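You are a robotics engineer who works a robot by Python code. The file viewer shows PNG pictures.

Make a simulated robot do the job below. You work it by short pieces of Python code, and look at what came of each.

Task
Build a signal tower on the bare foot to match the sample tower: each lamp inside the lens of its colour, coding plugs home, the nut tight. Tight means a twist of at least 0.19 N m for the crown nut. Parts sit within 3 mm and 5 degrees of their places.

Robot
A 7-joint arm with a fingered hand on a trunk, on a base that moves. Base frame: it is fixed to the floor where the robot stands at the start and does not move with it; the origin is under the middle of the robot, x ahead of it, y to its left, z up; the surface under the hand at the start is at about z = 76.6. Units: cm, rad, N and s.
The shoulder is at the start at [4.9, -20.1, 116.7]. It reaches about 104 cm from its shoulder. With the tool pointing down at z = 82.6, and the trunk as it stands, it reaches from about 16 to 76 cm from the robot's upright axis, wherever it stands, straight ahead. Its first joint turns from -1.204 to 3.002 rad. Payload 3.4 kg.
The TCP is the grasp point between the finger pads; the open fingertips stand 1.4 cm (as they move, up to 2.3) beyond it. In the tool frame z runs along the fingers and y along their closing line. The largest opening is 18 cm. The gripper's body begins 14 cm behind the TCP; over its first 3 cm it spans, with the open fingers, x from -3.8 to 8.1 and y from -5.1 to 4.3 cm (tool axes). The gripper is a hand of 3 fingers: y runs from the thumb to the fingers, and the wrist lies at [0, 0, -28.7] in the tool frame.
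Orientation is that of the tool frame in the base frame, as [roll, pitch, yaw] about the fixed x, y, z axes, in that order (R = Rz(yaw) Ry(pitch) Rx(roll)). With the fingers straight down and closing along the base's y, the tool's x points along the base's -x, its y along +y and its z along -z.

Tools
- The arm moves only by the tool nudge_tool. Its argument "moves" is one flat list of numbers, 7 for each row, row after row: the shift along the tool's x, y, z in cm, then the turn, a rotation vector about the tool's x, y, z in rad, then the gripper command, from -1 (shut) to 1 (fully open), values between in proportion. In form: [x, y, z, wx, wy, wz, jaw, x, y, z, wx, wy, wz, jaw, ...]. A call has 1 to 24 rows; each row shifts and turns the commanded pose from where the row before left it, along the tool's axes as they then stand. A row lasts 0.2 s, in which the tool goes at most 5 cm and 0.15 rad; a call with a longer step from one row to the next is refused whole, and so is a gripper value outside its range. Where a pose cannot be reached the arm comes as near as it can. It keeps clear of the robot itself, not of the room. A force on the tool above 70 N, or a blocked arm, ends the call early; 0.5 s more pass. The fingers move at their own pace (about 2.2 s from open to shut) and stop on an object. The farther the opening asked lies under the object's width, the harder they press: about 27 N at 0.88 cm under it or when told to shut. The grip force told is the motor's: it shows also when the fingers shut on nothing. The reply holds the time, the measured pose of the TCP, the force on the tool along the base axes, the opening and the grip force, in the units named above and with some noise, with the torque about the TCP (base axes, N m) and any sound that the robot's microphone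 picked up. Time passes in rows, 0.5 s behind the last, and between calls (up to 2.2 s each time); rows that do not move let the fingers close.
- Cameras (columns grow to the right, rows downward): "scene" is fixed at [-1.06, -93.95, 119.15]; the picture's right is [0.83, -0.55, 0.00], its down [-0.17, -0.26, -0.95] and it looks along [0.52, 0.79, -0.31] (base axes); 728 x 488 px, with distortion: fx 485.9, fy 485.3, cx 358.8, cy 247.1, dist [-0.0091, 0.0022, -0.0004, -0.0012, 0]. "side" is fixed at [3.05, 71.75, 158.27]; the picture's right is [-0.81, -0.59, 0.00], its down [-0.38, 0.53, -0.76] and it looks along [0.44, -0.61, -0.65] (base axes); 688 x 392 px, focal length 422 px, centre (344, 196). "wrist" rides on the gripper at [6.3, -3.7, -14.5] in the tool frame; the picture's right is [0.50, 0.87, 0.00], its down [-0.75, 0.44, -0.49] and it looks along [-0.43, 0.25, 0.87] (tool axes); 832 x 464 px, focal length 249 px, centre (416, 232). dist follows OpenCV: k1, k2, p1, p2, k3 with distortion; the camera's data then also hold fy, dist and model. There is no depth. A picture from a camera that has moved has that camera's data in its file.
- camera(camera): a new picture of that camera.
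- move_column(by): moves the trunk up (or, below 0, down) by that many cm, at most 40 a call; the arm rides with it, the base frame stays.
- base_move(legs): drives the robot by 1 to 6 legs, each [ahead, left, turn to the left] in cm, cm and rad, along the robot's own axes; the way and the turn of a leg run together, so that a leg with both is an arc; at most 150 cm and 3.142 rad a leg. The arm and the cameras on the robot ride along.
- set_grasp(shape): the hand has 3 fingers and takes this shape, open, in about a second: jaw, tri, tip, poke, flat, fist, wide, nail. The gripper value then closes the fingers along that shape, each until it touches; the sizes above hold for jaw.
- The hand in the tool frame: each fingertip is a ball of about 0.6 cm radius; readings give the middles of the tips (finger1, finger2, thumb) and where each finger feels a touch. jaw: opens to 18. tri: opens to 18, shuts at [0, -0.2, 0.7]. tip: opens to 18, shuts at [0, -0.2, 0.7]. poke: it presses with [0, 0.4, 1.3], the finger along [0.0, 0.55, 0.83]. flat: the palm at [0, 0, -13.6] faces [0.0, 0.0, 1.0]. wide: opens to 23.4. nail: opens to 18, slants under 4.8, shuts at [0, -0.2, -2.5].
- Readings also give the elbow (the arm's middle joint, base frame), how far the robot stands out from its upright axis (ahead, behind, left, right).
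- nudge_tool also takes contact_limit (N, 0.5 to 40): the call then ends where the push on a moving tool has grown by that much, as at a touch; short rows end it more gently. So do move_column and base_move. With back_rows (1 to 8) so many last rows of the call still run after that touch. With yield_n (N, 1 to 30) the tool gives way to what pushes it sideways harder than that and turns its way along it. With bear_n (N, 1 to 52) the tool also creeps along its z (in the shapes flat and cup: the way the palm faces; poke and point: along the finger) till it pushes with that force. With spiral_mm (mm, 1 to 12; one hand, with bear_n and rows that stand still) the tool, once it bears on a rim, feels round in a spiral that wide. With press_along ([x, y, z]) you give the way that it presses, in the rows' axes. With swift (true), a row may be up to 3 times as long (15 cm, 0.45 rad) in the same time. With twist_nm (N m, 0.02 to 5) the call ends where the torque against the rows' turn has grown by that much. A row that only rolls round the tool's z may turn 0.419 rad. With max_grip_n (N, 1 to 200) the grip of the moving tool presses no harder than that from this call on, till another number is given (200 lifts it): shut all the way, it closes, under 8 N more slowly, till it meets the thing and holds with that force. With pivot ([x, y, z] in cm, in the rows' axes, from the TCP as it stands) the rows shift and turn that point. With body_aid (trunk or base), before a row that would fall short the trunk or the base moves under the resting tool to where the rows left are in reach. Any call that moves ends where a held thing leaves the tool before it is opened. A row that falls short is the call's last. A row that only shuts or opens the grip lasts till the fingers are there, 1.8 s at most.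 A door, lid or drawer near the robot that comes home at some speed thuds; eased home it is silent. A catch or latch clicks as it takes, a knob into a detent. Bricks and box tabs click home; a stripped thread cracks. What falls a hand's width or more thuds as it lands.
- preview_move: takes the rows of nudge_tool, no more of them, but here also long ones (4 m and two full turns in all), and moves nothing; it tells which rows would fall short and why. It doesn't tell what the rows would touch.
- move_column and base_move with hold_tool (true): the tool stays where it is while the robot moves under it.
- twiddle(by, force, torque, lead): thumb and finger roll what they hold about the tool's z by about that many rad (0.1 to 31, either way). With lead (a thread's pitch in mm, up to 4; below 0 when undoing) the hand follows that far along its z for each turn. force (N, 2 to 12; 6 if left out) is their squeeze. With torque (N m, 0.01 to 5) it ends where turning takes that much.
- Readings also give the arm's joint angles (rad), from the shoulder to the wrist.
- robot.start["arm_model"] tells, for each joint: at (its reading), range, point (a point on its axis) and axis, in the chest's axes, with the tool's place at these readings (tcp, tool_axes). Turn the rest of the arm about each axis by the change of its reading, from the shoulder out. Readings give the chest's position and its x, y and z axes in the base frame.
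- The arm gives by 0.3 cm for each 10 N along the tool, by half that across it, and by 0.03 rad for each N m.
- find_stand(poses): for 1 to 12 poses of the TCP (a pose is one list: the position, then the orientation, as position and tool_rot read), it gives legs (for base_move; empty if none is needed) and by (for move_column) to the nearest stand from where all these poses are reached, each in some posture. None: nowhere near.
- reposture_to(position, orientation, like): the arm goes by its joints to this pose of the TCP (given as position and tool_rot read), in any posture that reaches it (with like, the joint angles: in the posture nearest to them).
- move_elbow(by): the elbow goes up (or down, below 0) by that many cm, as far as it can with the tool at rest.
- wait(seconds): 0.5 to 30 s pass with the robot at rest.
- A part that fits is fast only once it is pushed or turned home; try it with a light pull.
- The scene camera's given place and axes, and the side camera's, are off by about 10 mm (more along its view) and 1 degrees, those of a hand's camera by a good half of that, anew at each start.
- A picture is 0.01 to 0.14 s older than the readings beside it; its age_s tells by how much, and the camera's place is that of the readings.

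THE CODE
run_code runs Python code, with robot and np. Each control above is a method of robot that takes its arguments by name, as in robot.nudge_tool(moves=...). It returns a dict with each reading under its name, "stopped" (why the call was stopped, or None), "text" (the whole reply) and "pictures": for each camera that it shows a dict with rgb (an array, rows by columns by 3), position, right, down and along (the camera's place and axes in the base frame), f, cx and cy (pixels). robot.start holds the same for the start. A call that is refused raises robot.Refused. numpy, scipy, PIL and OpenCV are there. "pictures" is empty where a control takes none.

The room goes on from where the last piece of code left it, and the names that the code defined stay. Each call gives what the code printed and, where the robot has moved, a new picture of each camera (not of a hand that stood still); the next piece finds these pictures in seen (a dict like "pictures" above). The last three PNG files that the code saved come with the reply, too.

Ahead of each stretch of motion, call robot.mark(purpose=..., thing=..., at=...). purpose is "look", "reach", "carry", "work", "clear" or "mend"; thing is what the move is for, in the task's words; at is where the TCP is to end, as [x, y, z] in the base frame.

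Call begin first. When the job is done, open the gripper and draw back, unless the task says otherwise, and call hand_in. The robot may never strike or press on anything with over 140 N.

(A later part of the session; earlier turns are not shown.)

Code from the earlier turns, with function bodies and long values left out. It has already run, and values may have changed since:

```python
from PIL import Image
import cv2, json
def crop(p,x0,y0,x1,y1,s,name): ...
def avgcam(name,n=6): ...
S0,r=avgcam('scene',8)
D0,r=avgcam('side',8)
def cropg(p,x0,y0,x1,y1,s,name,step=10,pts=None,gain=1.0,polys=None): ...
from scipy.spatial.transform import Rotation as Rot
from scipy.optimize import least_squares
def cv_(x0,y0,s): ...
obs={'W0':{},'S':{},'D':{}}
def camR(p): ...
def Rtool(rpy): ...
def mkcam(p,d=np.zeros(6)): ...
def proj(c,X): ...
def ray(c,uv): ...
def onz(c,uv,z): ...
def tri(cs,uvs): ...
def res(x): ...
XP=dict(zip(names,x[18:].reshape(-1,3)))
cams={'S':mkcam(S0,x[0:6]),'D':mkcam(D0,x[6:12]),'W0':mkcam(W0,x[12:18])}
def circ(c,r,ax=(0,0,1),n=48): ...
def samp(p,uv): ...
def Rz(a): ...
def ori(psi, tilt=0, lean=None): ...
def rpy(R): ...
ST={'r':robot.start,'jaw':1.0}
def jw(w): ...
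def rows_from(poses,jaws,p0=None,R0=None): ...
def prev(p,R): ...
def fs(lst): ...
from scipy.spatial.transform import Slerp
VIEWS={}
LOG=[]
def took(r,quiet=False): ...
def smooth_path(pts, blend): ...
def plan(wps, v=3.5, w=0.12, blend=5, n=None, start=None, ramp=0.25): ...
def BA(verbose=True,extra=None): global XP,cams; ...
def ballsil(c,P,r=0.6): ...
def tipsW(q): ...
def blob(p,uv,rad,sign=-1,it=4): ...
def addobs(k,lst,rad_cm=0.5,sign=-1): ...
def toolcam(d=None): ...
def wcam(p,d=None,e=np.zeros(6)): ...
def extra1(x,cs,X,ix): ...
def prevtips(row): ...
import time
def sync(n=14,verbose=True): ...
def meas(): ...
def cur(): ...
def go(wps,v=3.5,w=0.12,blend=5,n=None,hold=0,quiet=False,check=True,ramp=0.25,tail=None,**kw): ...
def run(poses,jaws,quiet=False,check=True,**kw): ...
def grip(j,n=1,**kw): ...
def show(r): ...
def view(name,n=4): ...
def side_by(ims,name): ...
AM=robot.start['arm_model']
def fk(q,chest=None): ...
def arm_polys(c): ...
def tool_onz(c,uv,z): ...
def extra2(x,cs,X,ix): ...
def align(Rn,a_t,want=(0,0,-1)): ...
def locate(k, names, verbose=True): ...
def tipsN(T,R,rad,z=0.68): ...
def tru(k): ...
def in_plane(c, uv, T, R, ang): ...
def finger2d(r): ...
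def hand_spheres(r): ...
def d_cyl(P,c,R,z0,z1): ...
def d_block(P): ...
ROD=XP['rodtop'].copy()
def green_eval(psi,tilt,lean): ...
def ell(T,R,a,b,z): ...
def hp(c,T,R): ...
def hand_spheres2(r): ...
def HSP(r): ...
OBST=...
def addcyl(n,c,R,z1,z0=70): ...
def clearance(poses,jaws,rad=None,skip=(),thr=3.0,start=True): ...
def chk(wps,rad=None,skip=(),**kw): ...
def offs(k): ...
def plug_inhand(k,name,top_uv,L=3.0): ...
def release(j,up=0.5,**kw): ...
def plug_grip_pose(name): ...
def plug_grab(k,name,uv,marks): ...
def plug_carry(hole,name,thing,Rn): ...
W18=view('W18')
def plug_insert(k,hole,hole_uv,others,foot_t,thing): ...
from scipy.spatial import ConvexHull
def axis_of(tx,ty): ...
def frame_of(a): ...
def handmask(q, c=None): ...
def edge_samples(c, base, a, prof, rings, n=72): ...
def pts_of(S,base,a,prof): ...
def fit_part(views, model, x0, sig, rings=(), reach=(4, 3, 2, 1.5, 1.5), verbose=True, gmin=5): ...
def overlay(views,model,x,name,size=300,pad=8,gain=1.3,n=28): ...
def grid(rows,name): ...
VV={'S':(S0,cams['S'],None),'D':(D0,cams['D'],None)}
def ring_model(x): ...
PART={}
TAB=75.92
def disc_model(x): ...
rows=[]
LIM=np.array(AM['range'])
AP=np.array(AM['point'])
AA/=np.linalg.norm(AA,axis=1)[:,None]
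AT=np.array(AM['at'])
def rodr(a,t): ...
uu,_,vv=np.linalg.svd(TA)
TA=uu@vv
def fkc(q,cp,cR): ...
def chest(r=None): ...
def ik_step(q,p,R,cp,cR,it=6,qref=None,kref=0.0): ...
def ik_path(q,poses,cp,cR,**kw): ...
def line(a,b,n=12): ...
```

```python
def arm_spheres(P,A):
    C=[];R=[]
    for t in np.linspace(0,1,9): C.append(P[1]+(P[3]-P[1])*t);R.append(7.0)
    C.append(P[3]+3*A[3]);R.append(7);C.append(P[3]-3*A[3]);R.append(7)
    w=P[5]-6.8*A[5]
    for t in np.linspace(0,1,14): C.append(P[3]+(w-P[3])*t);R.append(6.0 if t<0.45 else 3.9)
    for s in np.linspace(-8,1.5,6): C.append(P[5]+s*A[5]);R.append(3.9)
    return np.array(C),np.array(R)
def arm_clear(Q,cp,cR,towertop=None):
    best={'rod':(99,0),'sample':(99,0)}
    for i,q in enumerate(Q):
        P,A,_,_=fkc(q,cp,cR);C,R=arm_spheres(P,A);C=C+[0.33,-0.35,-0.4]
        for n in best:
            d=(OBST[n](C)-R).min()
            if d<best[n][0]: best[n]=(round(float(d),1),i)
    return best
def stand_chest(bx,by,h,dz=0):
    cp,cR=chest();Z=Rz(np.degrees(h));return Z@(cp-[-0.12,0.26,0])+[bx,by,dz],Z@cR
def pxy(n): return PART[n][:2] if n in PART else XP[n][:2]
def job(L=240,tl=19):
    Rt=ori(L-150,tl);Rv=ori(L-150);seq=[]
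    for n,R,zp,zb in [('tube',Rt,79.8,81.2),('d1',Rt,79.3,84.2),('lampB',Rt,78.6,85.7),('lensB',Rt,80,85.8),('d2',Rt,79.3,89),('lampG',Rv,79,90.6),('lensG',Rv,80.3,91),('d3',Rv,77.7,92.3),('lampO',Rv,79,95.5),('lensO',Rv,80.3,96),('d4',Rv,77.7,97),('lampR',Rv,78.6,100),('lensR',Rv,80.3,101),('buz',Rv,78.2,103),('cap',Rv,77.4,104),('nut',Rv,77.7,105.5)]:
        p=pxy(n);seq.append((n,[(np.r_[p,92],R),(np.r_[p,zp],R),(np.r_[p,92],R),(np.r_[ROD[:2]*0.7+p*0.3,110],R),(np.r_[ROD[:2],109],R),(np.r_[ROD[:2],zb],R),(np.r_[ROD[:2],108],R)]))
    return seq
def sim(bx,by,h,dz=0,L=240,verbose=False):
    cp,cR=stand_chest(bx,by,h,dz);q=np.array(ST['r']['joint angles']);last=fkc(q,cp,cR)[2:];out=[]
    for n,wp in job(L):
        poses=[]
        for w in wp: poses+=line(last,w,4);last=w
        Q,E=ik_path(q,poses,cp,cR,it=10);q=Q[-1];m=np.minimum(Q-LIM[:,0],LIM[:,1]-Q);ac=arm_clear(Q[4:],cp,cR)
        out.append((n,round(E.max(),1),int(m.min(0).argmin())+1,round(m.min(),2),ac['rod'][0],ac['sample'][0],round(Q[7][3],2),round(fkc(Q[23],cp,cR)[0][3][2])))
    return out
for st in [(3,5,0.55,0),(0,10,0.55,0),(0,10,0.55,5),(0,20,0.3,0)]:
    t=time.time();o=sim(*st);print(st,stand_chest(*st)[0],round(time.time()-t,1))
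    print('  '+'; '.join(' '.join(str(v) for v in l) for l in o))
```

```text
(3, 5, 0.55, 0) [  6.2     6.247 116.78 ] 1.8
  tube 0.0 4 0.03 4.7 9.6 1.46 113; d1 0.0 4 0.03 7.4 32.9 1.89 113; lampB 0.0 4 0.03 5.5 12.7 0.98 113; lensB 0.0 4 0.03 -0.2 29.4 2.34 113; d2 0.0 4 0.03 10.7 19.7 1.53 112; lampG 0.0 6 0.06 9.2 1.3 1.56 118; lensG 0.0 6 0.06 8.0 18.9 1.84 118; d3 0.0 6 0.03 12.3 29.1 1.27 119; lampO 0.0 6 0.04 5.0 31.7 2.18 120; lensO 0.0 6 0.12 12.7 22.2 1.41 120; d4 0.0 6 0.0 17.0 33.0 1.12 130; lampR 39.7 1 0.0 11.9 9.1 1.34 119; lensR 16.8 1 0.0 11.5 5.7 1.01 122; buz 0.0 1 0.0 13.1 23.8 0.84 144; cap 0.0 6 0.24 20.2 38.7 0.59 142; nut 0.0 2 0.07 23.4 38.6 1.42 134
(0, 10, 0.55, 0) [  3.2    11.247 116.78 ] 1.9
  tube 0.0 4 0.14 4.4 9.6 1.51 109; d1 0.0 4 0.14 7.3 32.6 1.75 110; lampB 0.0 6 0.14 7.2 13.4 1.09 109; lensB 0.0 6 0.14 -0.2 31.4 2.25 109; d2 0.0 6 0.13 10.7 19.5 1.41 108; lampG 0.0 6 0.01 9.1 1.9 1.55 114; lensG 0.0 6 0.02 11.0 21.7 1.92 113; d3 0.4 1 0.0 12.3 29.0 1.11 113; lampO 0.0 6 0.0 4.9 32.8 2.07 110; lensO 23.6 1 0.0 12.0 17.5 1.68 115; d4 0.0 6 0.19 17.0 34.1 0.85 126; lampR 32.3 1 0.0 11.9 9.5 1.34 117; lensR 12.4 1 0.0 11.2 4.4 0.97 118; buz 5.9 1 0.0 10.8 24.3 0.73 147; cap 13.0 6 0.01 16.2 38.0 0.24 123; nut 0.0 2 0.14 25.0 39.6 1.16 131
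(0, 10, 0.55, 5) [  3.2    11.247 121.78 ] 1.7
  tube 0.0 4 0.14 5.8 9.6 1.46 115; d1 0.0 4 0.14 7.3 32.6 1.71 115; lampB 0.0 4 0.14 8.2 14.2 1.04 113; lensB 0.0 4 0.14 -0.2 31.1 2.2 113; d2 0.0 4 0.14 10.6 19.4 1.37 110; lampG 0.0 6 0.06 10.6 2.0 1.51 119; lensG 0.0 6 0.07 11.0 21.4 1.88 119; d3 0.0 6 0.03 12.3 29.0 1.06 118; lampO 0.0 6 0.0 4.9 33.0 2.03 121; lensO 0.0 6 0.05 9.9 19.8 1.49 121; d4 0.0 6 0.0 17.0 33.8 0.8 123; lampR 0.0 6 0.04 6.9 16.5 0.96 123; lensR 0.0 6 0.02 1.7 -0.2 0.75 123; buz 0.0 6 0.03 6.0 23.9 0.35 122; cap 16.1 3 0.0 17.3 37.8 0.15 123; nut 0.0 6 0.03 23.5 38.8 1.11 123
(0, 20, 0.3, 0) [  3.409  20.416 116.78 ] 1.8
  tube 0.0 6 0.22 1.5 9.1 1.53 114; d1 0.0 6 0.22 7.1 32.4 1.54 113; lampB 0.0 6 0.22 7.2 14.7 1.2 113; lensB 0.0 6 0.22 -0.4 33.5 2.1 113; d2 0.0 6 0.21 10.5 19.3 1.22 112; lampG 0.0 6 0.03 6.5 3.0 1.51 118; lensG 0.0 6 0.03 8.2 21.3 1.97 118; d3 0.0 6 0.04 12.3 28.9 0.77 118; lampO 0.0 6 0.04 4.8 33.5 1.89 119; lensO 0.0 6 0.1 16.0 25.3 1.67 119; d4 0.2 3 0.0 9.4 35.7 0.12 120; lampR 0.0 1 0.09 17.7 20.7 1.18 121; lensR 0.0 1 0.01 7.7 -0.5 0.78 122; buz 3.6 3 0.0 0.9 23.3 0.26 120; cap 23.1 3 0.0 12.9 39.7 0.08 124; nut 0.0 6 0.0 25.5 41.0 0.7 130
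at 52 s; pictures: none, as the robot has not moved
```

```python
def pax(n): return axis_of(*PART[n][3:5])
def on_axis(n,R): 
    # turn an orientation made for an upright part so that it fits the part's real axis
    a=pax(n);ax=np.cross([0,0,1.],a);s=np.linalg.norm(ax)
    return (Rot.from_rotvec(ax/s*np.arcsin(s)).as_matrix() if s>1e-9 else np.eye(3))@R
def job(L=280,tl=19):
    T=lambda L:ori(L-150,tl);V=lambda L:ori(L-150);seq=[]
    for n,Rp,R,zp,zb in [('tube',on_axis('tube',T(240)),T(245),79.8,81.2),('d1',T(L),T(L),79.3,84.2),('lampB',T(240),T(L),78.6,85.7),('lensB',T(297),T(297),80,85.8),('d4',T(190),T(L),79.3,89),('lampG',on_axis('lampG',T(200)),T(L),79,90.6),('lensG',T(L),T(L),80.3,91),('d2',V(230),V(230),77.7,92.3),('lampO',on_axis('lampO',V(230)),V(230),79,95.5),('lensO',V(230),V(230),80.3,96),('d3',V(230),V(230),77.7,97),('lampR',V(230),V(230),78.6,100),('lensR',on_axis('lensR',V(210)),V(230),80.3,101)]:
        p=pxy(n);seq.append((n,[(np.r_[p,92],Rp),(np.r_[p,zp],Rp),(np.r_[p,92],Rp),(np.r_[ROD[:2]*0.7+p*0.3,110],R),(np.r_[ROD[:2],109],R),(np.r_[ROD[:2],zb],R),(np.r_[ROD[:2],108],R)]))
    return seq
for st in [(0,20,0.3,6),(0,20,0.3,10),(0,24,0.4,8),(2,24,0.2,8),(-2,20,0.45,8)]:
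    o=sim(*st,L=280);print(st,fkc(np.array(ST['r']['joint angles']),*stand_chest(*st))[0][1])
    print('  '+'; '.join(' '.join(str(v) for v in l) for l in o))
```

```text
(0, 20, 0.3, 6) [ 10.721   2.141 122.668]
  tube 0.0 4 0.35 3.0 5.5 1.34 120; d1 0.0 6 0.25 6.8 31.0 1.25 121; lampB 0.0 6 0.26 7.8 16.0 1.13 121; lensB 0.0 6 0.21 4.0 27.2 1.78 121; d4 0.0 6 0.15 10.4 37.4 0.8 120; lampG 0.0 6 0.26 9.3 4.2 1.48 120; lensG 0.0 6 0.25 6.9 18.2 2.02 119; d2 0.0 6 0.17 10.9 10.5 0.95 124; lampO 0.0 3 0.08 14.2 35.0 1.65 123; lensO 0.0 6 0.14 14.9 22.9 1.61 124; d3 0.0 6 0.15 13.9 28.9 0.69 124; lampR 0.0 6 0.16 16.0 19.6 1.1 124; lensR 0.0 6 0.17 11.5 3.4 0.41 125
(0, 20, 0.3, 10) [ 10.721   2.141 126.668]
  tube 0.0 4 0.35 4.9 5.4 1.28 125; d1 0.0 6 0.33 6.8 31.0 1.2 125; lampB 0.0 6 0.34 7.8 16.9 1.07 125; lensB 0.0 6 0.29 4.1 27.1 1.73 125; d4 0.0 3 0.17 10.4 37.4 0.75 123; lampG 0.0 3 0.21 11.8 4.4 1.44 123; lensG 0.0 3 0.08 10.5 18.2 1.96 121; d2 0.0 3 0.0 12.3 10.4 0.9 128; lampO 0.0 3 0.04 14.3 34.9 1.61 127; lensO 0.0 6 0.21 15.3 23.1 1.57 127; d3 0.0 6 0.22 14.0 28.9 0.61 127; lampR 0.0 6 0.23 17.0 20.2 1.04 128; lensR 0.0 4 0.23 13.1 3.6 0.26 128
(0, 24, 0.4, 8) [ 12.45    7.3   124.668]
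  tube 0.0 6 0.26 5.2 5.5 1.47 117; d1 0.0 6 0.14 6.8 30.9 1.22 118; lampB 0.0 6 0.11 7.8 15.7 1.32 116; lensB 0.0 6 0.06 4.2 27.0 1.76 118; d4 0.0 3 0.01 10.4 37.2 0.69 118; lampG 0.0 6 0.14 9.0 4.3 1.57 118; lensG 0.0 6 0.09 7.1 18.2 2.1 115; d2 0.0 6 0.01 11.3 10.5 1.0 120; lampO 0.0 6 0.03 14.3 35.6 1.57 124; lensO 0.0 6 0.06 9.0 19.7 1.77 123; d3 0.0 6 0.04 11.0 28.9 0.64 122; lampR 0.0 6 0.03 13.6 16.9 1.29 122; lensR 0.0 6 0.02 11.1 3.3 0.71 121
(2, 24, 0.2, 8) [ 10.884   5.16  124.668]
  tube 0.0 4 0.39 3.9 5.4 1.38 123; d1 0.0 6 0.29 6.8 31.0 1.18 123; lampB 0.0 6 0.3 7.8 16.1 1.2 123; lensB 0.0 6 0.24 4.1 27.1 1.73 124; d4 0.0 6 0.21 10.4 37.3 0.64 123; lampG 0.0 6 0.29 10.0 4.5 1.5 123; lensG 0.0 6 0.29 7.5 18.2 2.03 122; d2 0.0 3 0.16 10.8 10.4 0.92 126; lampO 0.0 3 0.05 14.3 35.5 1.59 126; lensO 0.0 6 0.2 16.0 23.4 1.68 126; d3 0.0 6 0.21 12.0 28.9 0.59 126; lampR 0.0 6 0.22 18.2 19.9 1.18 127; lensR 0.0 6 0.23 13.1 3.7 0.53 127
(-2, 20, 0.45, 8) [ 11.269   3.944 124.668]
  tube 0.0 3 0.28 5.1 5.5 1.37 118; d1 0.0 6 0.18 6.8 31.0 1.23 119; lampB 0.0 6 0.16 7.8 16.3 1.18 117; lensB 0.0 6 0.11 4.1 27.1 1.76 119; d4 0.0 3 0.01 10.4 37.3 0.76 115; lampG 0.0 6 0.12 10.7 4.3 1.5 114; lensG 0.0 6 0.05 9.8 18.2 2.03 110; d2 0.0 6 0.0 12.3 10.4 0.97 117; lampO 0.0 6 0.02 14.3 35.3 1.6 123; lensO 0.0 6 0.06 11.7 21.4 1.65 122; d3 0.0 6 0.04 13.2 28.9 0.65 121; lampR 0.0 6 0.03 15.5 18.8 1.15 121; lensR 0.0 6 0.02 12.2 3.5 0.5 120
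at 52 s; pictures: none, as the robot has not moved
```

```python
f=cv_(30,250,4)
print('table leg',onz(cams['S'],f(682,812),0.5),'other table leg',onz(cams['S'],f(523,742),0.5))
f=cv_(400,0,3.2);c=cams['W18']
for nm,uv,z in [('right wheel front',(95,240),4),('right wheel outer',(150,195),4),('right leg knee',(140,295),20),('left leg knee',(250,608),20),('left wheel',(212,580),4),('hip L',(450,645),24),('hip R',(370,110),24),('leg foot',(345,860),1)]: print(nm,onz(c,f(*uv),z))
print('table corners',onz(cams['S'],(150,238),75.9),onz(cams['S'],(511,476),75.9),onz(cams['D'],(479,130),75.9))
cropg(D0,400,300,600,392,6,'a.png',step=20,gain=1.3)
for uv,z in [((426,368),4),((438,330),20),((459,333),20)]: print(onz(cams['D'],uv,z))
```

```text
table leg [27.605 49.591  0.5  ] other table leg [18.279 66.344  0.5  ]
right wheel front [ 25.493 -20.026   4.   ]
right wheel outer [ 19.426 -21.405   4.   ]
right leg knee [ 24.45  -14.554  20.   ]
left leg knee [23.344 14.844 20.   ]
left wheel [24.858 16.675  4.   ]
hip L [ 7.191 23.94  24.   ]
hip R [  6.097 -19.245  24.   ]
leg foot [18.889 65.825  1.   ]
table corners [23.474 56.984 75.9  ] [ 38.635 -65.146  75.9  ] [ 38.569 -65.048  75.9  ]
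[ 23.115 -10.319   4.   ]
[ 23.934 -17.416  20.   ]
[ 17.113 -20.647  20.   ]
at 52 s; pictures: a.png
```

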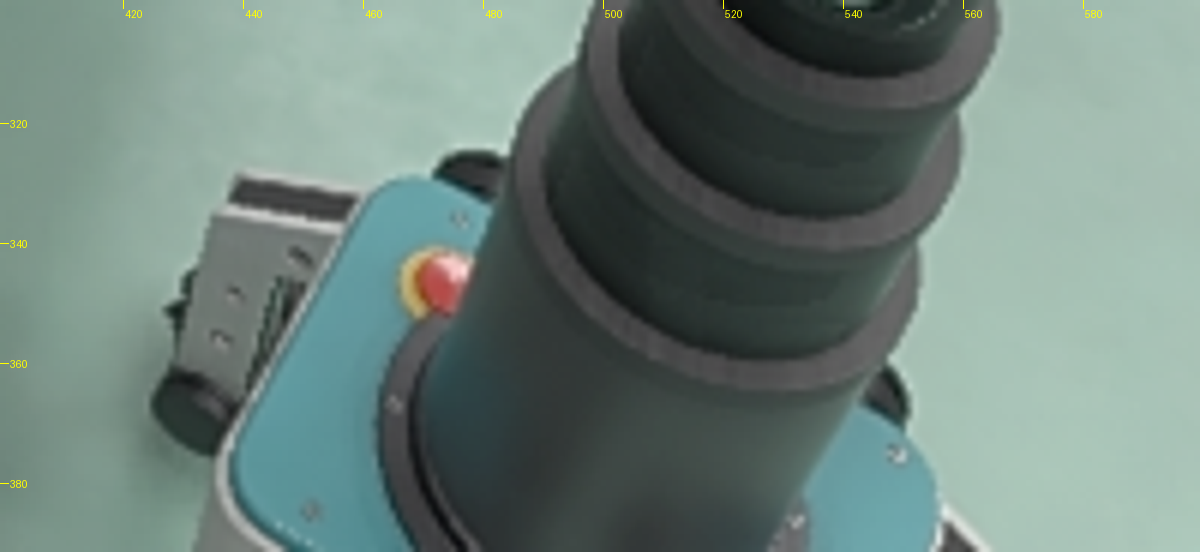

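```python
addcyl('pB',XP['hB'],0.7,80.5)
def addpart(n,R,H):
    b=np.array(PART[n][:3]);a=pax(n);e1,e2=frame_of(a);M=np.c_[e1,e2,a]
    OBST[n]=lambda P:d_cyl((P-b)@M,(0,0),R,0,H)
for n in ['lensG','lensO','lensR','lensB']: addpart(n,2.83,3.8)
addpart('tube',2.87,4.0)
for n in ['lampO','lampG','lampB','lampR']: addpart(n,1.27,2.75)
robot.mark(purpose='clear',thing='blue coding plug',at=[35.0,-3.0,100.0])
release(jw(2.2),up=0.35,quiet=True)
pc,Rc=cur()
wps=[(pc+[0,0,4.0],Rc,None),([35,-3,100],ori(68,8),jw(7.6))]
chk(wps,v=3.5,blend=2)
r=go(wps,v=3.5,blend=2)
robot.mark(purpose='reach',thing='white base tube of the tower',at=[60.2,38.2,80.3])
took(robot.move_column(by=6))
r=took(robot.base_move(legs=[[3.7,20.5,0.3]]))
print(r['robot x, y, heading'],r['chest position'],r['elbow']);sync()
WA=view('WA');c=wcam(WA)
cropg(WA,0,0,832,464,1.8,'a.png',step=0,pts=[proj(c,XP[n]) for n in XP if (XP[n]-c['C'])@c['R'][:,2]>1],gain=1.2)
```

```text
clear 9 {'block': (-0.16, 0, 1), 'basedisc': (2.01, 0, 1), 'table': (2.42, 0, 0), 'pO': (-0.32, 0, 2), 'pG': (2.93, 0, 1), 'pR': (-0.17, 0, 1), 'pB': (0.22, 1, 1)}
clock: 56.0 | position: [35.01, -3.03, 99.85] | tool_rot: [-3.074, 0.125, -1.95] | contact_force: [-0.1, -0.1, 0.0] | torque: [-0.02, 0.0, -0.02] | grip_width: 7.59 | grip_force: 0.0 | fingertips: [[3.79, 2.25, 0.66], [-3.78, 2.31, 0.68], [-0.04, -4.49, 0.64]] | joint angles: [2.07, 0.646, -1.588, 2.227, -1.299, 1.466, 1.965] | STOP: None
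rows 9 meas-goal [ 0.01 -0.03 -0.15] [0.28 0.05 0.05] cmd-goal [-0.009 -0.055 -0.028] [ 0.13 -0.06 -0.11]
clock: 57.4 | position: [35.04, -3.12, 106.0] | tool_rot: [-3.069, 0.125, -1.949] | contact_force: [0.6, -0.6, 0.5] | torque: [0.0, 0.04, 0.02] | grip_width: 7.59 | grip_force: 0.1 | fingertips: [[3.79, 2.25, 0.66], [-3.78, 2.31, 0.68], [-0.04, -4.49, 0.64]] | joint angles: [1.742, 0.614, -1.314, 2.185, -1.415, 1.695, 1.976] | STOP: None
clock: 59.7 | position: [34.82, 28.82, 105.97] | tool_rot: [-3.069, 0.124, -1.646] | contact_force: [-0.2, 0.8, -0.7] | torque: [-0.05, 0.0, 0.02] | grip_width: 7.59 | grip_force: 0.1 | fingertips: [[3.79, 2.25, 0.66], [-3.78, 2.31, 0.68], [-0.04, -4.49, 0.64]] | joint angles: [1.742, 0.614, -1.314, 2.183, -1.414, 1.695, 1.974] | STOP: None
[0.39, 21.41, 0.301] [2.35, 21.62, 122.48] [46.83, -5.87, 126.87]
sync: cmd-meas [-0.016  0.152 -0.01 ] [-0.059  0.072 -0.056] rms 0.9 tips [[3.81, 2.2, 0.66], [-3.8, 2.22, 0.66], [0.01, -4.5, 0.66]]
at 60 s; pictures: scene, wrist, side, a.png
```

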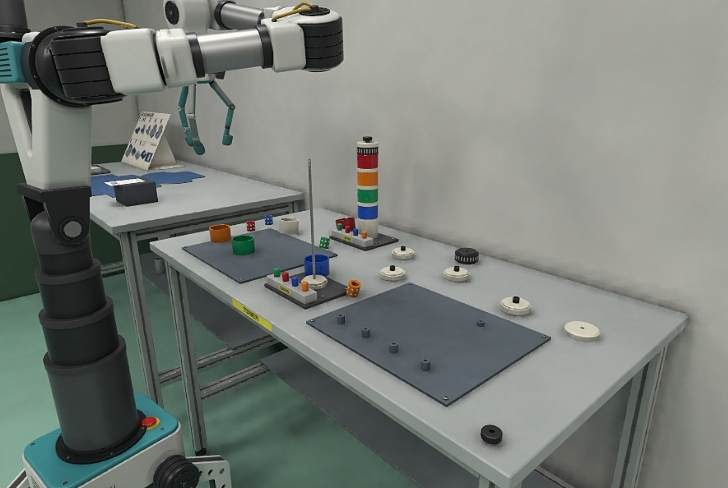

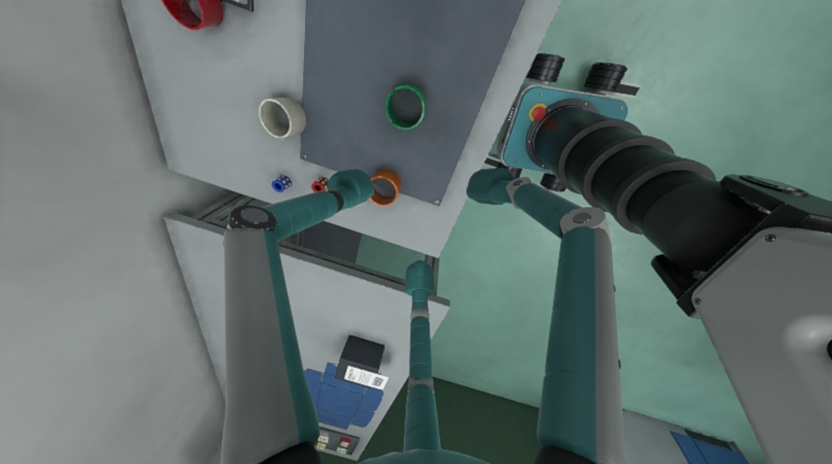

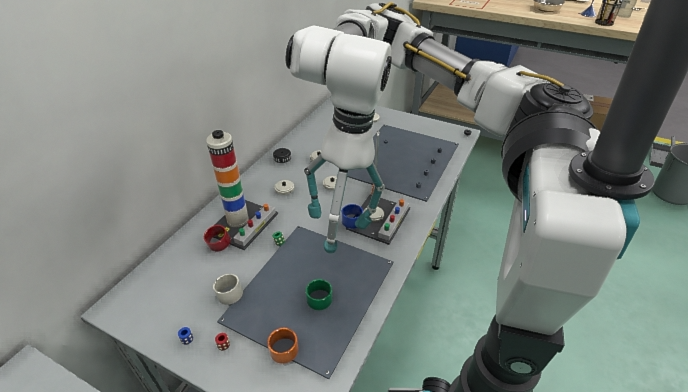

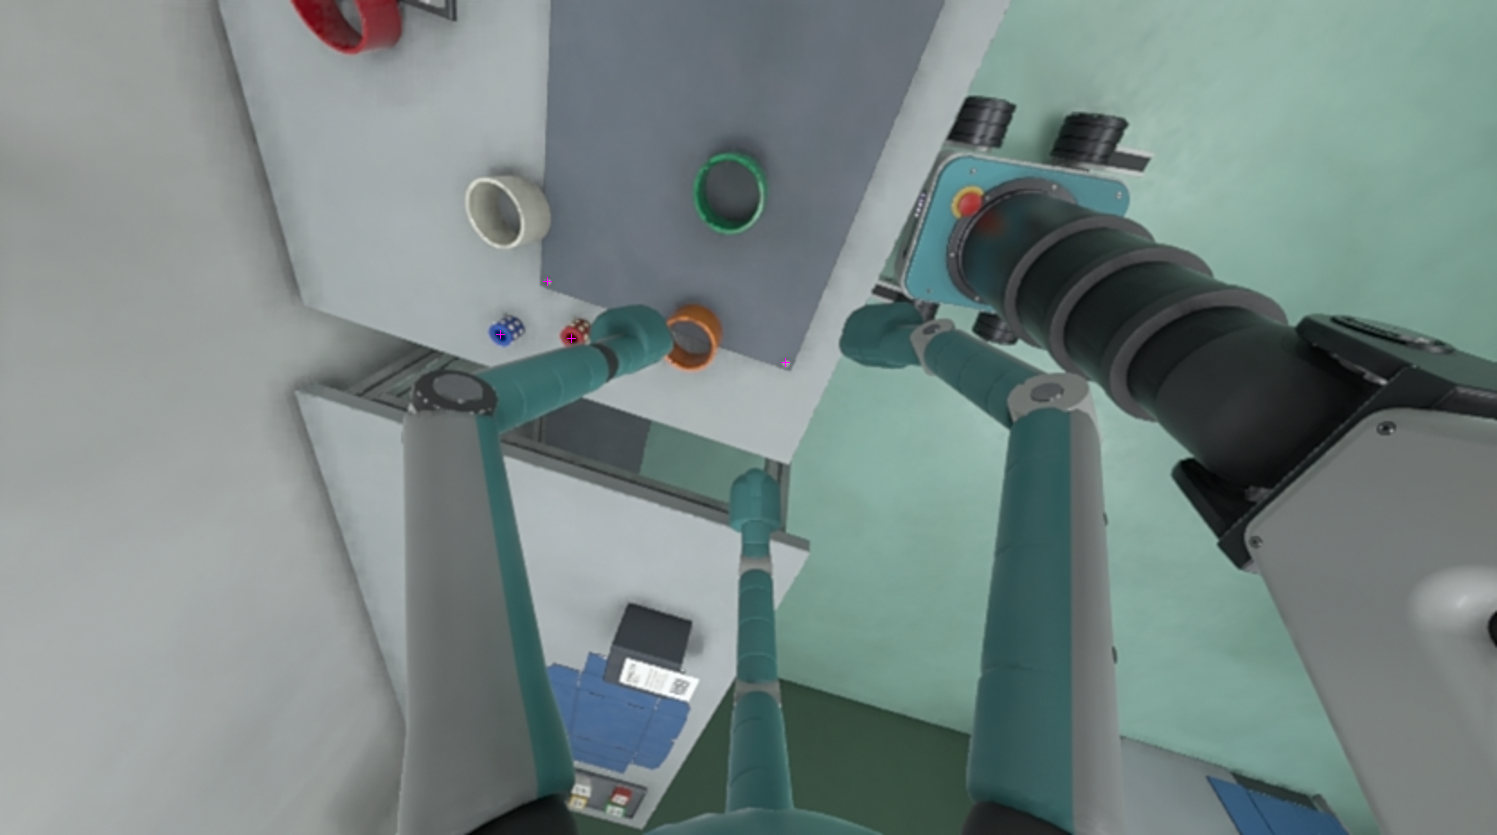

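```python
def HPH(r):
    C,Rr,tag=HSP(r);k=(tag>=10)|(Rr<0.61);return C[k],Rr[k],tag[k]
def clearance(poses,jaws,rad=None,skip=(),thr=2.5,start=True,arm=True):
    best={};seq=([cur()] if start else [])+list(poses);js=([ST['jaw']] if start else [])+list(jaws)
    for i in range(len(seq)):
        for t in ((0.33,0.66,1.0) if i else (1.0,)):
            p=seq[i][0] if t==1 else seq[i-1][0]+(seq[i][0]-seq[i-1][0])*t
            R=seq[i][1] if t==1 else Rot.from_rotvec(t*Rot.from_matrix(seq[i][1]@seq[i-1][1].T).as_rotvec()).as_matrix()@seq[i-1][1]
            r=rad if rad is not None else max(0.6,(js[i]+1)*4.5+0.68)
            C,Rr,tag=HPH(r);P=p+C@R.T
            for n,fn in OBST.items():
                if n in skip: continue
                d=fn(P)-Rr;k=d.argmin()
                if n not in best or d[k]<best[n][0]: best[n]=(round(float(d[k]),2),i,int(tag[k]))
    out={n:v for n,v in best.items() if v[0]<thr}
    if arm and start:
        cp,cR=chest();q=np.array(ST['r']['joint angles']);off=fkc(q,cp,cR)[2]-meas()[0];Q,E=ik_path(q,[(p+off,R) for p,R in poses],cp,cR,it=10)
        m=np.minimum(Q-LIM[:,0],LIM[:,1]-Q);out['arm']=arm_clear(Q,cp,cR);out['ik']=(round(float(E.max()),2),'J%d'%(m.min(0).argmin()+1),round(float(m.min()),2))
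    return out
def grasp_pose(n,Rp,hc,theta,L):
    R=on_axis(n,ori(L-150,theta));a=pax(n);r=Rp+0.6;th=np.radians(theta)
    l=-R[:,2]+a*(R[:,2]@a);l=l/np.linalg.norm(l) if theta>0.1 else np.zeros(3)
    c=np.array(PART[n][:3])+hc*a+l*0.25*r*np.sin(th)**2/np.cos(th)
    return c-R@[0,0.03,0.7],R
print(ST['r']['chest axes'])
g,Rg=grasp_pose('tube',2.87,2.75,20.5,243);a=pax('tube')
pre=g+a*4.5
wps=[(pre+a*6,Rg,jw(7.8)),(pre,Rg,None)]
chk(wps,v=3.8,blend=4)
chk(wps+[(g,Rg,None)],v=3.8,blend=4)
r=go(wps,v=3.8,blend=4,hold=1)
WB=view('WB');c=wcam(WB);DB,_=avgcam('side',4)
views=[(WB,c,handmask(WB))]
overlay(views,ring_model,PART['tube'],'a.png',size=700,pad=25,n=48)
```

```text
[[0.9534, 0.2973, -0.0514], [-0.2975, 0.9547, 0.003], [0.0499, 0.0124, 0.9987]]
clear 14 {'tube': (1.65, 14, 0), 'arm': {'rod': (-1.3, 13), 'sample': (5.9, 13)}, 'ik': (0.0, 'J6', 0.32)}
clear 15 {'table': (1.2, 15, 0), 'tube': (0.94, 15, 0), 'arm': {'rod': (-3.3, 14), 'sample': (4.9, 13)}, 'ik': (0.0, 'J6', 0.32)}
clock: 63.8 | position: [60.79, 38.01, 84.22] | tool_rot: [-3.117, 0.301, -1.536] | contact_force: [-0.2, -0.7, -0.8] | torque: [0.0, 0.01, -0.01] | grip_width: 7.79 | grip_force: 0.1 | fingertips: [[3.93, 2.28, 0.74], [-3.95, 2.26, 0.7], [-0.04, -4.49, 0.64]] | joint angles: [1.353, 0.548, -1.424, 1.36, -1.674, 1.253, 1.047] | STOP: None
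rows 15 meas-goal [0.089 0.058 0.11 ] [-0.01  0.14  0.1 ] cmd-goal [-0.017  0.028  0.063] [ 0.06 -0.16 -0.01]
at 64 s; pictures: scene, wrist, side, a.png
```

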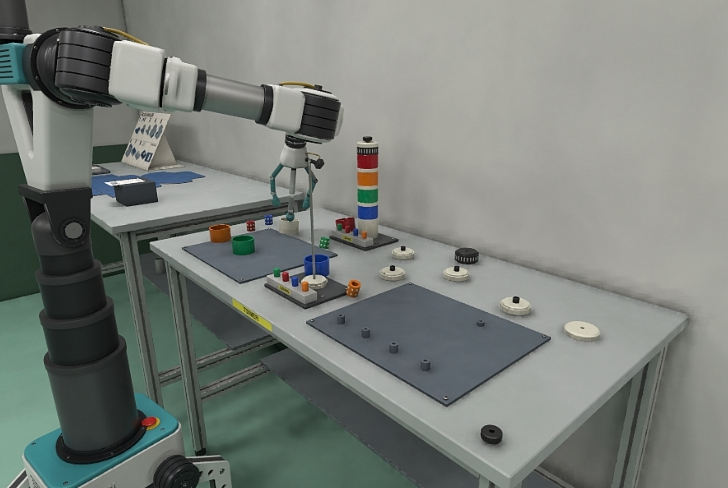

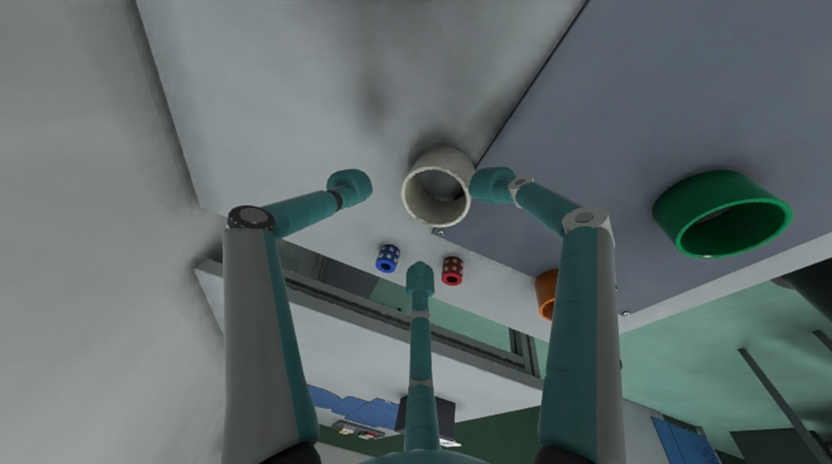

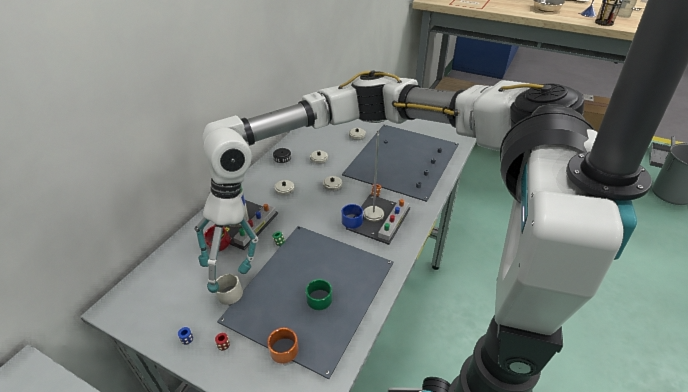

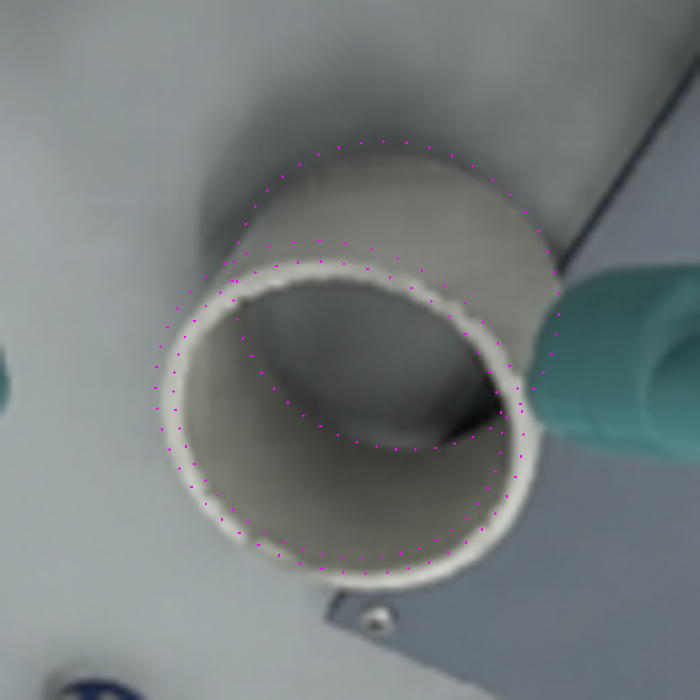

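```python
SB,_=avgcam('scene',4)
q=np.array(ST['r']['joint angles']);cp,cR=chest();P,A,t,_=fkc(q,cp,cR);off=t-meas()[0]
print(ST['r']['elbow'],P[3],A[3],off,arm_clear([q],cp,cR),ST['r']['chest position'])
c=cams['S'];pl=[proj(c,circ(P[3]+s*A[3],5.6,A[3],30)) for s in (-5,5)]
a=cropg(SB,230,60,390,200,5,None,polys=pl,pts=[proj(c,ROD)],gain=1.3,step=20)
c=cams['D'];pl=[proj(c,circ(P[3]+s*A[3],5.6,A[3],30)) for s in (-5,5)]
b=cropg(DB,300,50,440,190,5,None,polys=pl,pts=[proj(c,ROD)],gain=1.3,step=20)
side_by([a,b],'a.png')
views=[(WB,wcam(WB),handmask(WB))]
x=fit_part(views,ring_model,PART['tube'],[1,1,.15,.05,.05,.1,.2,.1],rings=[(2,0),(1,1)],reach=(5,3,2,1.5));print(PART['tube'])
overlay(views,ring_model,x,'b.png',size=600,pad=15,n=48)
```

```text
[46.78, -3.51, 113.16] [ 46.827  -3.269 113.414] [ 0.217 -0.063  0.974] [-0.416  0.373  0.277] {'rod': (-1.3, 0), 'sample': (6.0, 0)} [2.44, 21.62, 122.14]
fit [59.476 38.101 76.295  0.162  0.091  2.83   3.849  2.828] sd [0.04  0.078 0.142 0.004 0.005 0.021 0.04  0.021] n 206 rms 1.03
[59.652 38.148 76.264  0.151  0.016  2.917  3.952  2.606]
at 64 s; pictures: a.png, b.png
```

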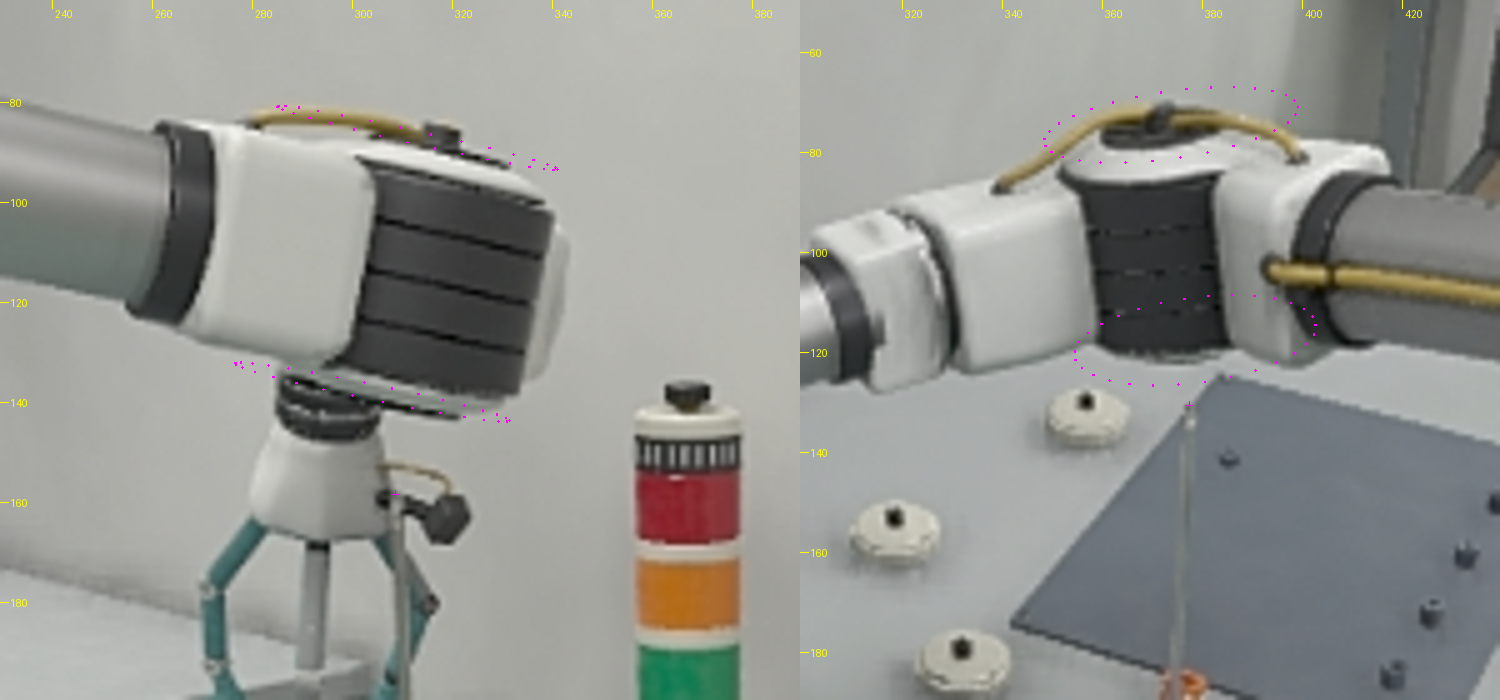

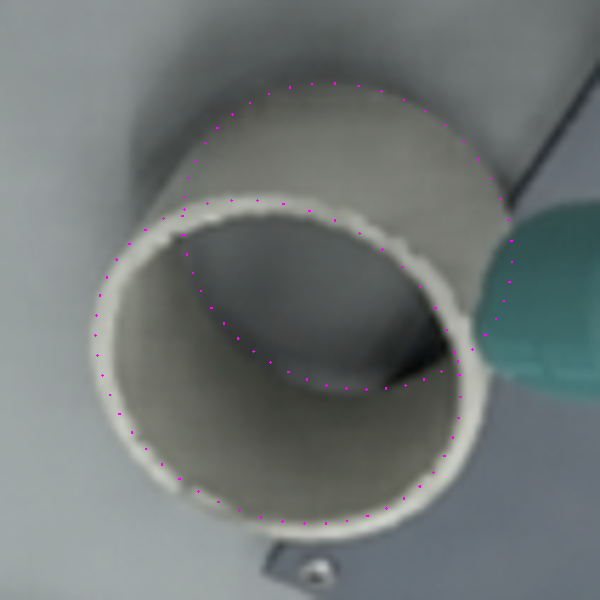

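```python
def arm_spheres(P,A):
    C=[];R=[]
    for t in np.linspace(0,1,9): C.append(P[1]+(P[3]-P[1])*t);R.append(6.0)
    C.append(P[3]);R.append(7.3)
    w=P[5]-6.8*A[5]
    for t in np.linspace(0,1,14): C.append(P[3]+(w-P[3])*t);R.append(5.8 if t<0.45 else 3.9)
    for s in np.linspace(-8,1.5,6): C.append(P[5]+s*A[5]);R.append(3.9)
    return np.array(C),np.array(R)
def fit2(views,model,x0,sig,feats,reach=(5,3,2,1.5),verbose=True,gmin=4,n=90):
    # feats: (radius/height index, kind, side, width cm); kind: 'edge','in' (brighter inside),'out' (darker inside),'ridge'; ('sil',i,j) side lines between two rings
    x=np.array(x0,float);x0=x.copy();sig=np.array(sig,float);t=np.linspace(0,2*np.pi,n,endpoint=False)
    for rc in reach:
        base,a,prof=model(x);data=[];e1,e2=frame_of(a);dirs=np.outer(np.cos(t),e1)+np.outer(np.sin(t),e2)
        for p,c,m in views:
            for ft in feats:
                S=[]
                if ft[0]=='sil':
                    i,j=ft[1],ft[2];vd=c['C']-base;vd-=a*(vd@a);D=np.linalg.norm(vd);kind=ft[3] if len(ft)>3 else 'edge';wpx=0
                    if D<prof[i][0]*1.3: continue
                    a0=np.arctan2(vd@e2,vd@e1)
                    for sg in(-1,1):
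                        an=a0+sg*np.arccos(prof[i][0]/D);d=np.cos(an)*e1+np.sin(an)*e2
                        ua=proj(c,base+prof[i][1]*a+prof[i][0]*d);ub=proj(c,base+prof[j][1]*a+prof[j][0]*d);L=np.linalg.norm(ub-ua);tn=(ub-ua)/L;nn=np.array([tn[1],-tn[0]]);nn*=np.sign(nn@(ua-proj(c,base+prof[i][1]*a)));k=max(2,int(L/1.5))
                        for s in (np.arange(k)+0.5)/k: S.append((i,an,j,an,s,nn,L/k))
                else:
                    ri,kind,side,wc=ft;r,h=prof[ri];uv=proj(c,base+h*a+r*dirs);cen=uv.mean(0);vd=c['C']-(base+h*a);dep=-vd@c['R'][:,2];vd-=a*(vd@a);D=np.linalg.norm(vd);vd/=D;wpx=wc*c['f']/dep
                    for i in range(n):
                        cs=dirs[i]@vd-min(r/D,0.9)
                        if side and cs*side<0.08: continue
                        j=(i+1)%n;L=np.linalg.norm(uv[j]-uv[i]);tn=(uv[j]-uv[i])/L;nn=np.array([tn[1],-tn[0]]);nn*=np.sign(nn@(uv[i]-cen));S.append((ri,t[i],ri,t[i]+t[1],0.5,nn,L))
                if not S: continue
                uv=proj(c,pts_of(S,base,a,prof));N=np.array([s[5] for s in S]);wl=np.array([s[6] for s in S])
                ss=np.arange(-rc-0.5,rc+0.51,0.25);G=lambda o:samp(p,uv[:,None,:]+(ss+o)[None,:,None]*N[:,None,:])
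                if kind=='ridge':
                    h_=max(wpx/2,0.7);mid=(G(-h_*0.6)+G(0)+G(h_*0.6)).mean(2)/3;l=G(-h_-0.9).mean(2);r_=G(h_+0.9).mean(2);g=mid-(l+r_)/2-0.35*np.abs(l-r_)
                elif kind=='edge': g=np.linalg.norm(G(0.6)-G(-0.6),axis=2)
                elif kind=='sat': 
                    sat=lambda z:(z.max(2)-z.min(2))/(z.max(2)+20)*150;g=sat(G(-0.7))-sat(G(0.7))
                else: g=(G(-0.6)-G(0.6)).mean(2)*(1 if kind=='in' else -1)*1.7
                gw=g*np.exp(-0.5*(ss/rc)**2);k=gw.argmax(1);ar=np.arange(len(k))
                wv=np.clip(g-0.6*g[ar,k][:,None],0,None)*(np.abs(ss[None]-ss[k][:,None])<=1.25);off=(wv*ss).sum(1)/(wv.sum(1)+1e-9)
                H,W=p['rgb'].shape[:2];ok=(g[ar,k]>gmin)&(uv[:,0]>2)&(uv[:,0]<W-3)&(uv[:,1]>2)&(uv[:,1]<H-3)
                if m is not None: ok&=m[np.clip(uv[:,1].round().astype(int),0,H-1),np.clip(uv[:,0].round().astype(int),0,W-1)]==0
                if ok.sum()>2: data.append((c,[q for q,o in zip(S,ok) if o],(uv+off[:,None]*N)[ok],N[ok],np.sqrt(np.minimum(wl[ok],3)/3)))
        def res(x):
            b,a,pr=model(x);r=[]
            for c,S,tg,N,w in data:
                e=((proj(c,pts_of(S,b,a,pr))-tg)*N).sum(1)/0.4;r.append(w*np.sign(e)*np.sqrt(2*np.log1p(e*e/2)))
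            return np.concatenate(r+[(x-x0)/sig])
        sol=least_squares(res,x,x_scale=sig);x=sol.x
    sd=np.sqrt(np.diag(np.linalg.pinv(sol.jac.T@sol.jac)))
    if verbose: print('fit',x,'sd',sd,'n',len(sol.fun),'rms',np.sqrt(np.mean(sol.fun**2)).round(2))
    return x
def lens_model(x): return np.array(x[:3]),axis_of(x[3],x[4]),[(x[5],0),(x[5],x[6]),(x[7],x[6]),((x[5]+x[7])/2,x[6]),(x[7],0)]
TUBEF=[(1,'in',-1,0),(2,'out',0,0),(0,'edge',1,0),('sil',0,1),(3,'ridge',0,0.25),(4,'edge',-1,0)]
x=fit2(views,lens_model,PART['tube'],[1,1,.1,.05,.05,.1,.2,.1],TUBEF)
overlay(views,lens_model,x,'b.png',size=600,pad=15,n=48)
x2=fit2(views+[VV['S'],VV['D'],(WA,wcam(WA),handmask(WA))],lens_model,x,[1,1,.1,.05,.05,.1,.2,.1],TUBEF,reach=(3,2,1.5))
r=took(robot.move_elbow(by=10));print(r['elbow'],r['chest position']);sync()
```

```text
fit [59.456 38.344 76.277  0.128 -0.001  2.953  3.981  2.641] sd [0.027 0.054 0.098 0.003 0.004 0.016 0.034 0.015] n 321 rms 0.56
fit [59.527 38.224 76.489  0.124 -0.003  2.925  3.941  2.61 ] sd [0.008 0.011 0.02  0.002 0.003 0.005 0.021 0.005] n 1283 rms 0.6
clock: 65.3 | position: [60.9, 37.99, 84.22] | tool_rot: [-3.117, 0.301, -1.536] | contact_force: [-0.3, 0.0, 0.0] | torque: [-0.01, -0.04, 0.01] | grip_width: 7.79 | grip_force: 0.1 | fingertips: [[3.93, 2.28, 0.74], [-3.95, 2.26, 0.7], [-0.04, -4.49, 0.64]] | joint angles: [1.695, 0.506, -2.018, 1.361, -1.269, 0.913, 1.009] | STOP: None
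[48.02, -2.05, 123.83] [2.49, 21.45, 122.53]
sync: cmd-meas [-0.216 -0.01  -0.047] [ 0.073 -0.296 -0.117] rms 0.93 tips [[3.9, 2.3, 0.68], [-3.9, 2.3, 0.69], [-0.01, -4.49, 0.69]]
at 65 s; pictures: scene, wrist, side, b.png
```

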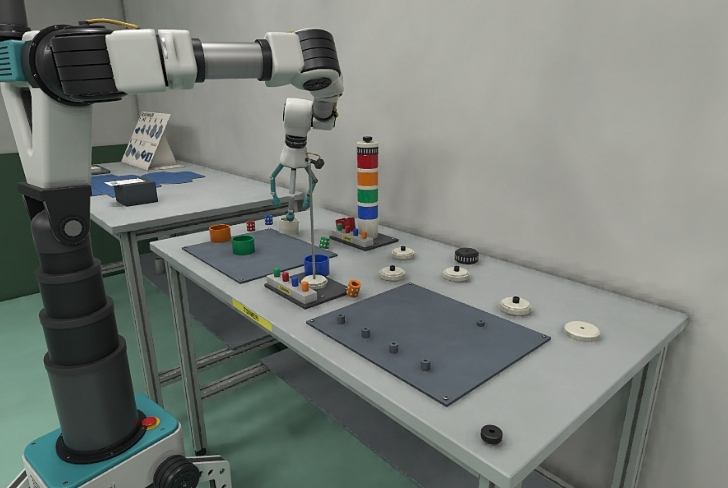

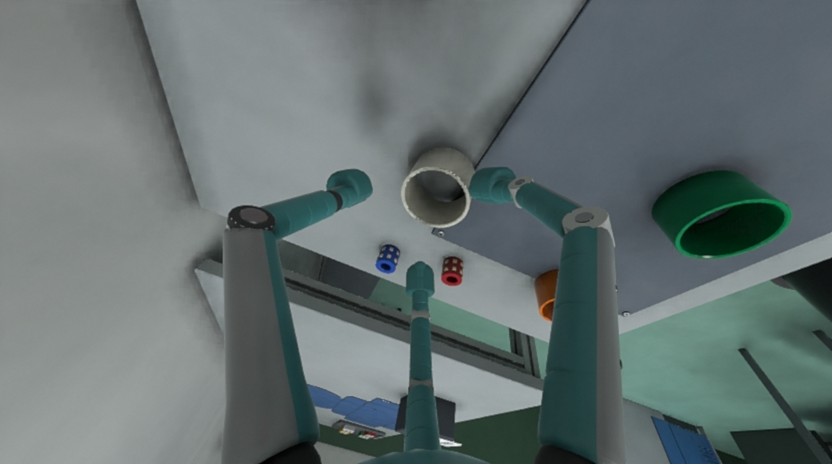

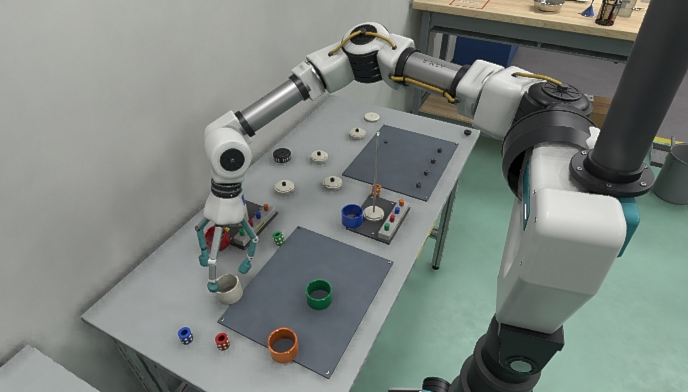

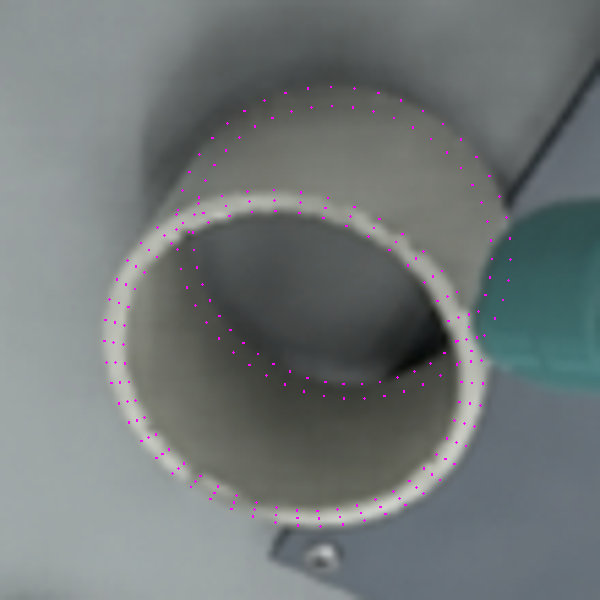

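```python
PART['tube']=np.array([59.49,38.29,76.35,0.126,-0.002,2.92,3.95,2.62]);addpart('tube',2.92,3.95)
def safe(wps,rad=None,skip=(),mins=None,**kw):
    c=chk(wps,rad,skip,**kw);mins=mins or {}
    for n,v in c.items():
        if n=='arm': assert min(v['rod'][0],v['sample'][0])>mins.get('arm',1.0),'arm'
        elif n=='ik': assert v[0]<0.3,'ik'
        else: assert v[0]>mins.get(n,0.15),n
    return c
g,Rg=grasp_pose('tube',2.92,2.7,20.5,243);g=g+(WB['cmd'][0]-WB['tcp'][0]);a=pax('tube')
wps=[(g+a*2.2,Rg,None),(g,Rg,jw(6.9))]
safe(wps,v=1.6,blend=1)
r=go(wps,v=1.6,blend=1,tail=[-1],max_grip_n=10)
WC=view('WC');views=[(WC,wcam(WC),handmask(WC))]
xc=fit2(views,lens_model,PART['tube'],[1,1,.15,.05,.05,.02,.05,.02],TUBEF)
overlay(views,lens_model,xc,'a.png',size=600,pad=25,n=48)
```

```text
clear 4 {'table': (1.23, 4, 0), 'tube': (0.39, 4, 2), 'arm': {'rod': (9.7, 3), 'sample': (5.4, 3)}, 'ik': (0.0, 'J3', 0.52)}
clock: 67.5 | position: [59.63, 38.0, 79.66] | tool_rot: [-3.096, 0.316, -1.531] | contact_force: [0.5, -1.3, 0.2] | torque: [0.0, 0.02, -0.02] | grip_width: 5.73 | grip_force: 10.0 | fingertips: [[2.96, 1.61, 0.71], [-2.87, 1.81, 0.71], [-0.03, -3.41, 0.76]] | touch: [[2.57, 1.48, 0.82], [-2.8, 1.62, 0.59], [-0.03, -2.99, 0.6]] | joint angles: [1.653, 0.501, -2.066, 1.386, -1.314, 0.806, 1.038] | STOP: None
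rows 5 meas-goal [-0.041  0.067  0.006] [-0.12  0.42  0.09] cmd-goal [-0.035 -0.003  0.015] [0.06 0.06 0.07]
fit [59.426 38.431 76.5    0.106 -0.012  2.936  3.918  2.626] sd [0.019 0.051 0.069 0.002 0.003 0.013 0.024 0.012] n 304 rms 0.62
at 68 s; pictures: scene, wrist, side, a.png
```

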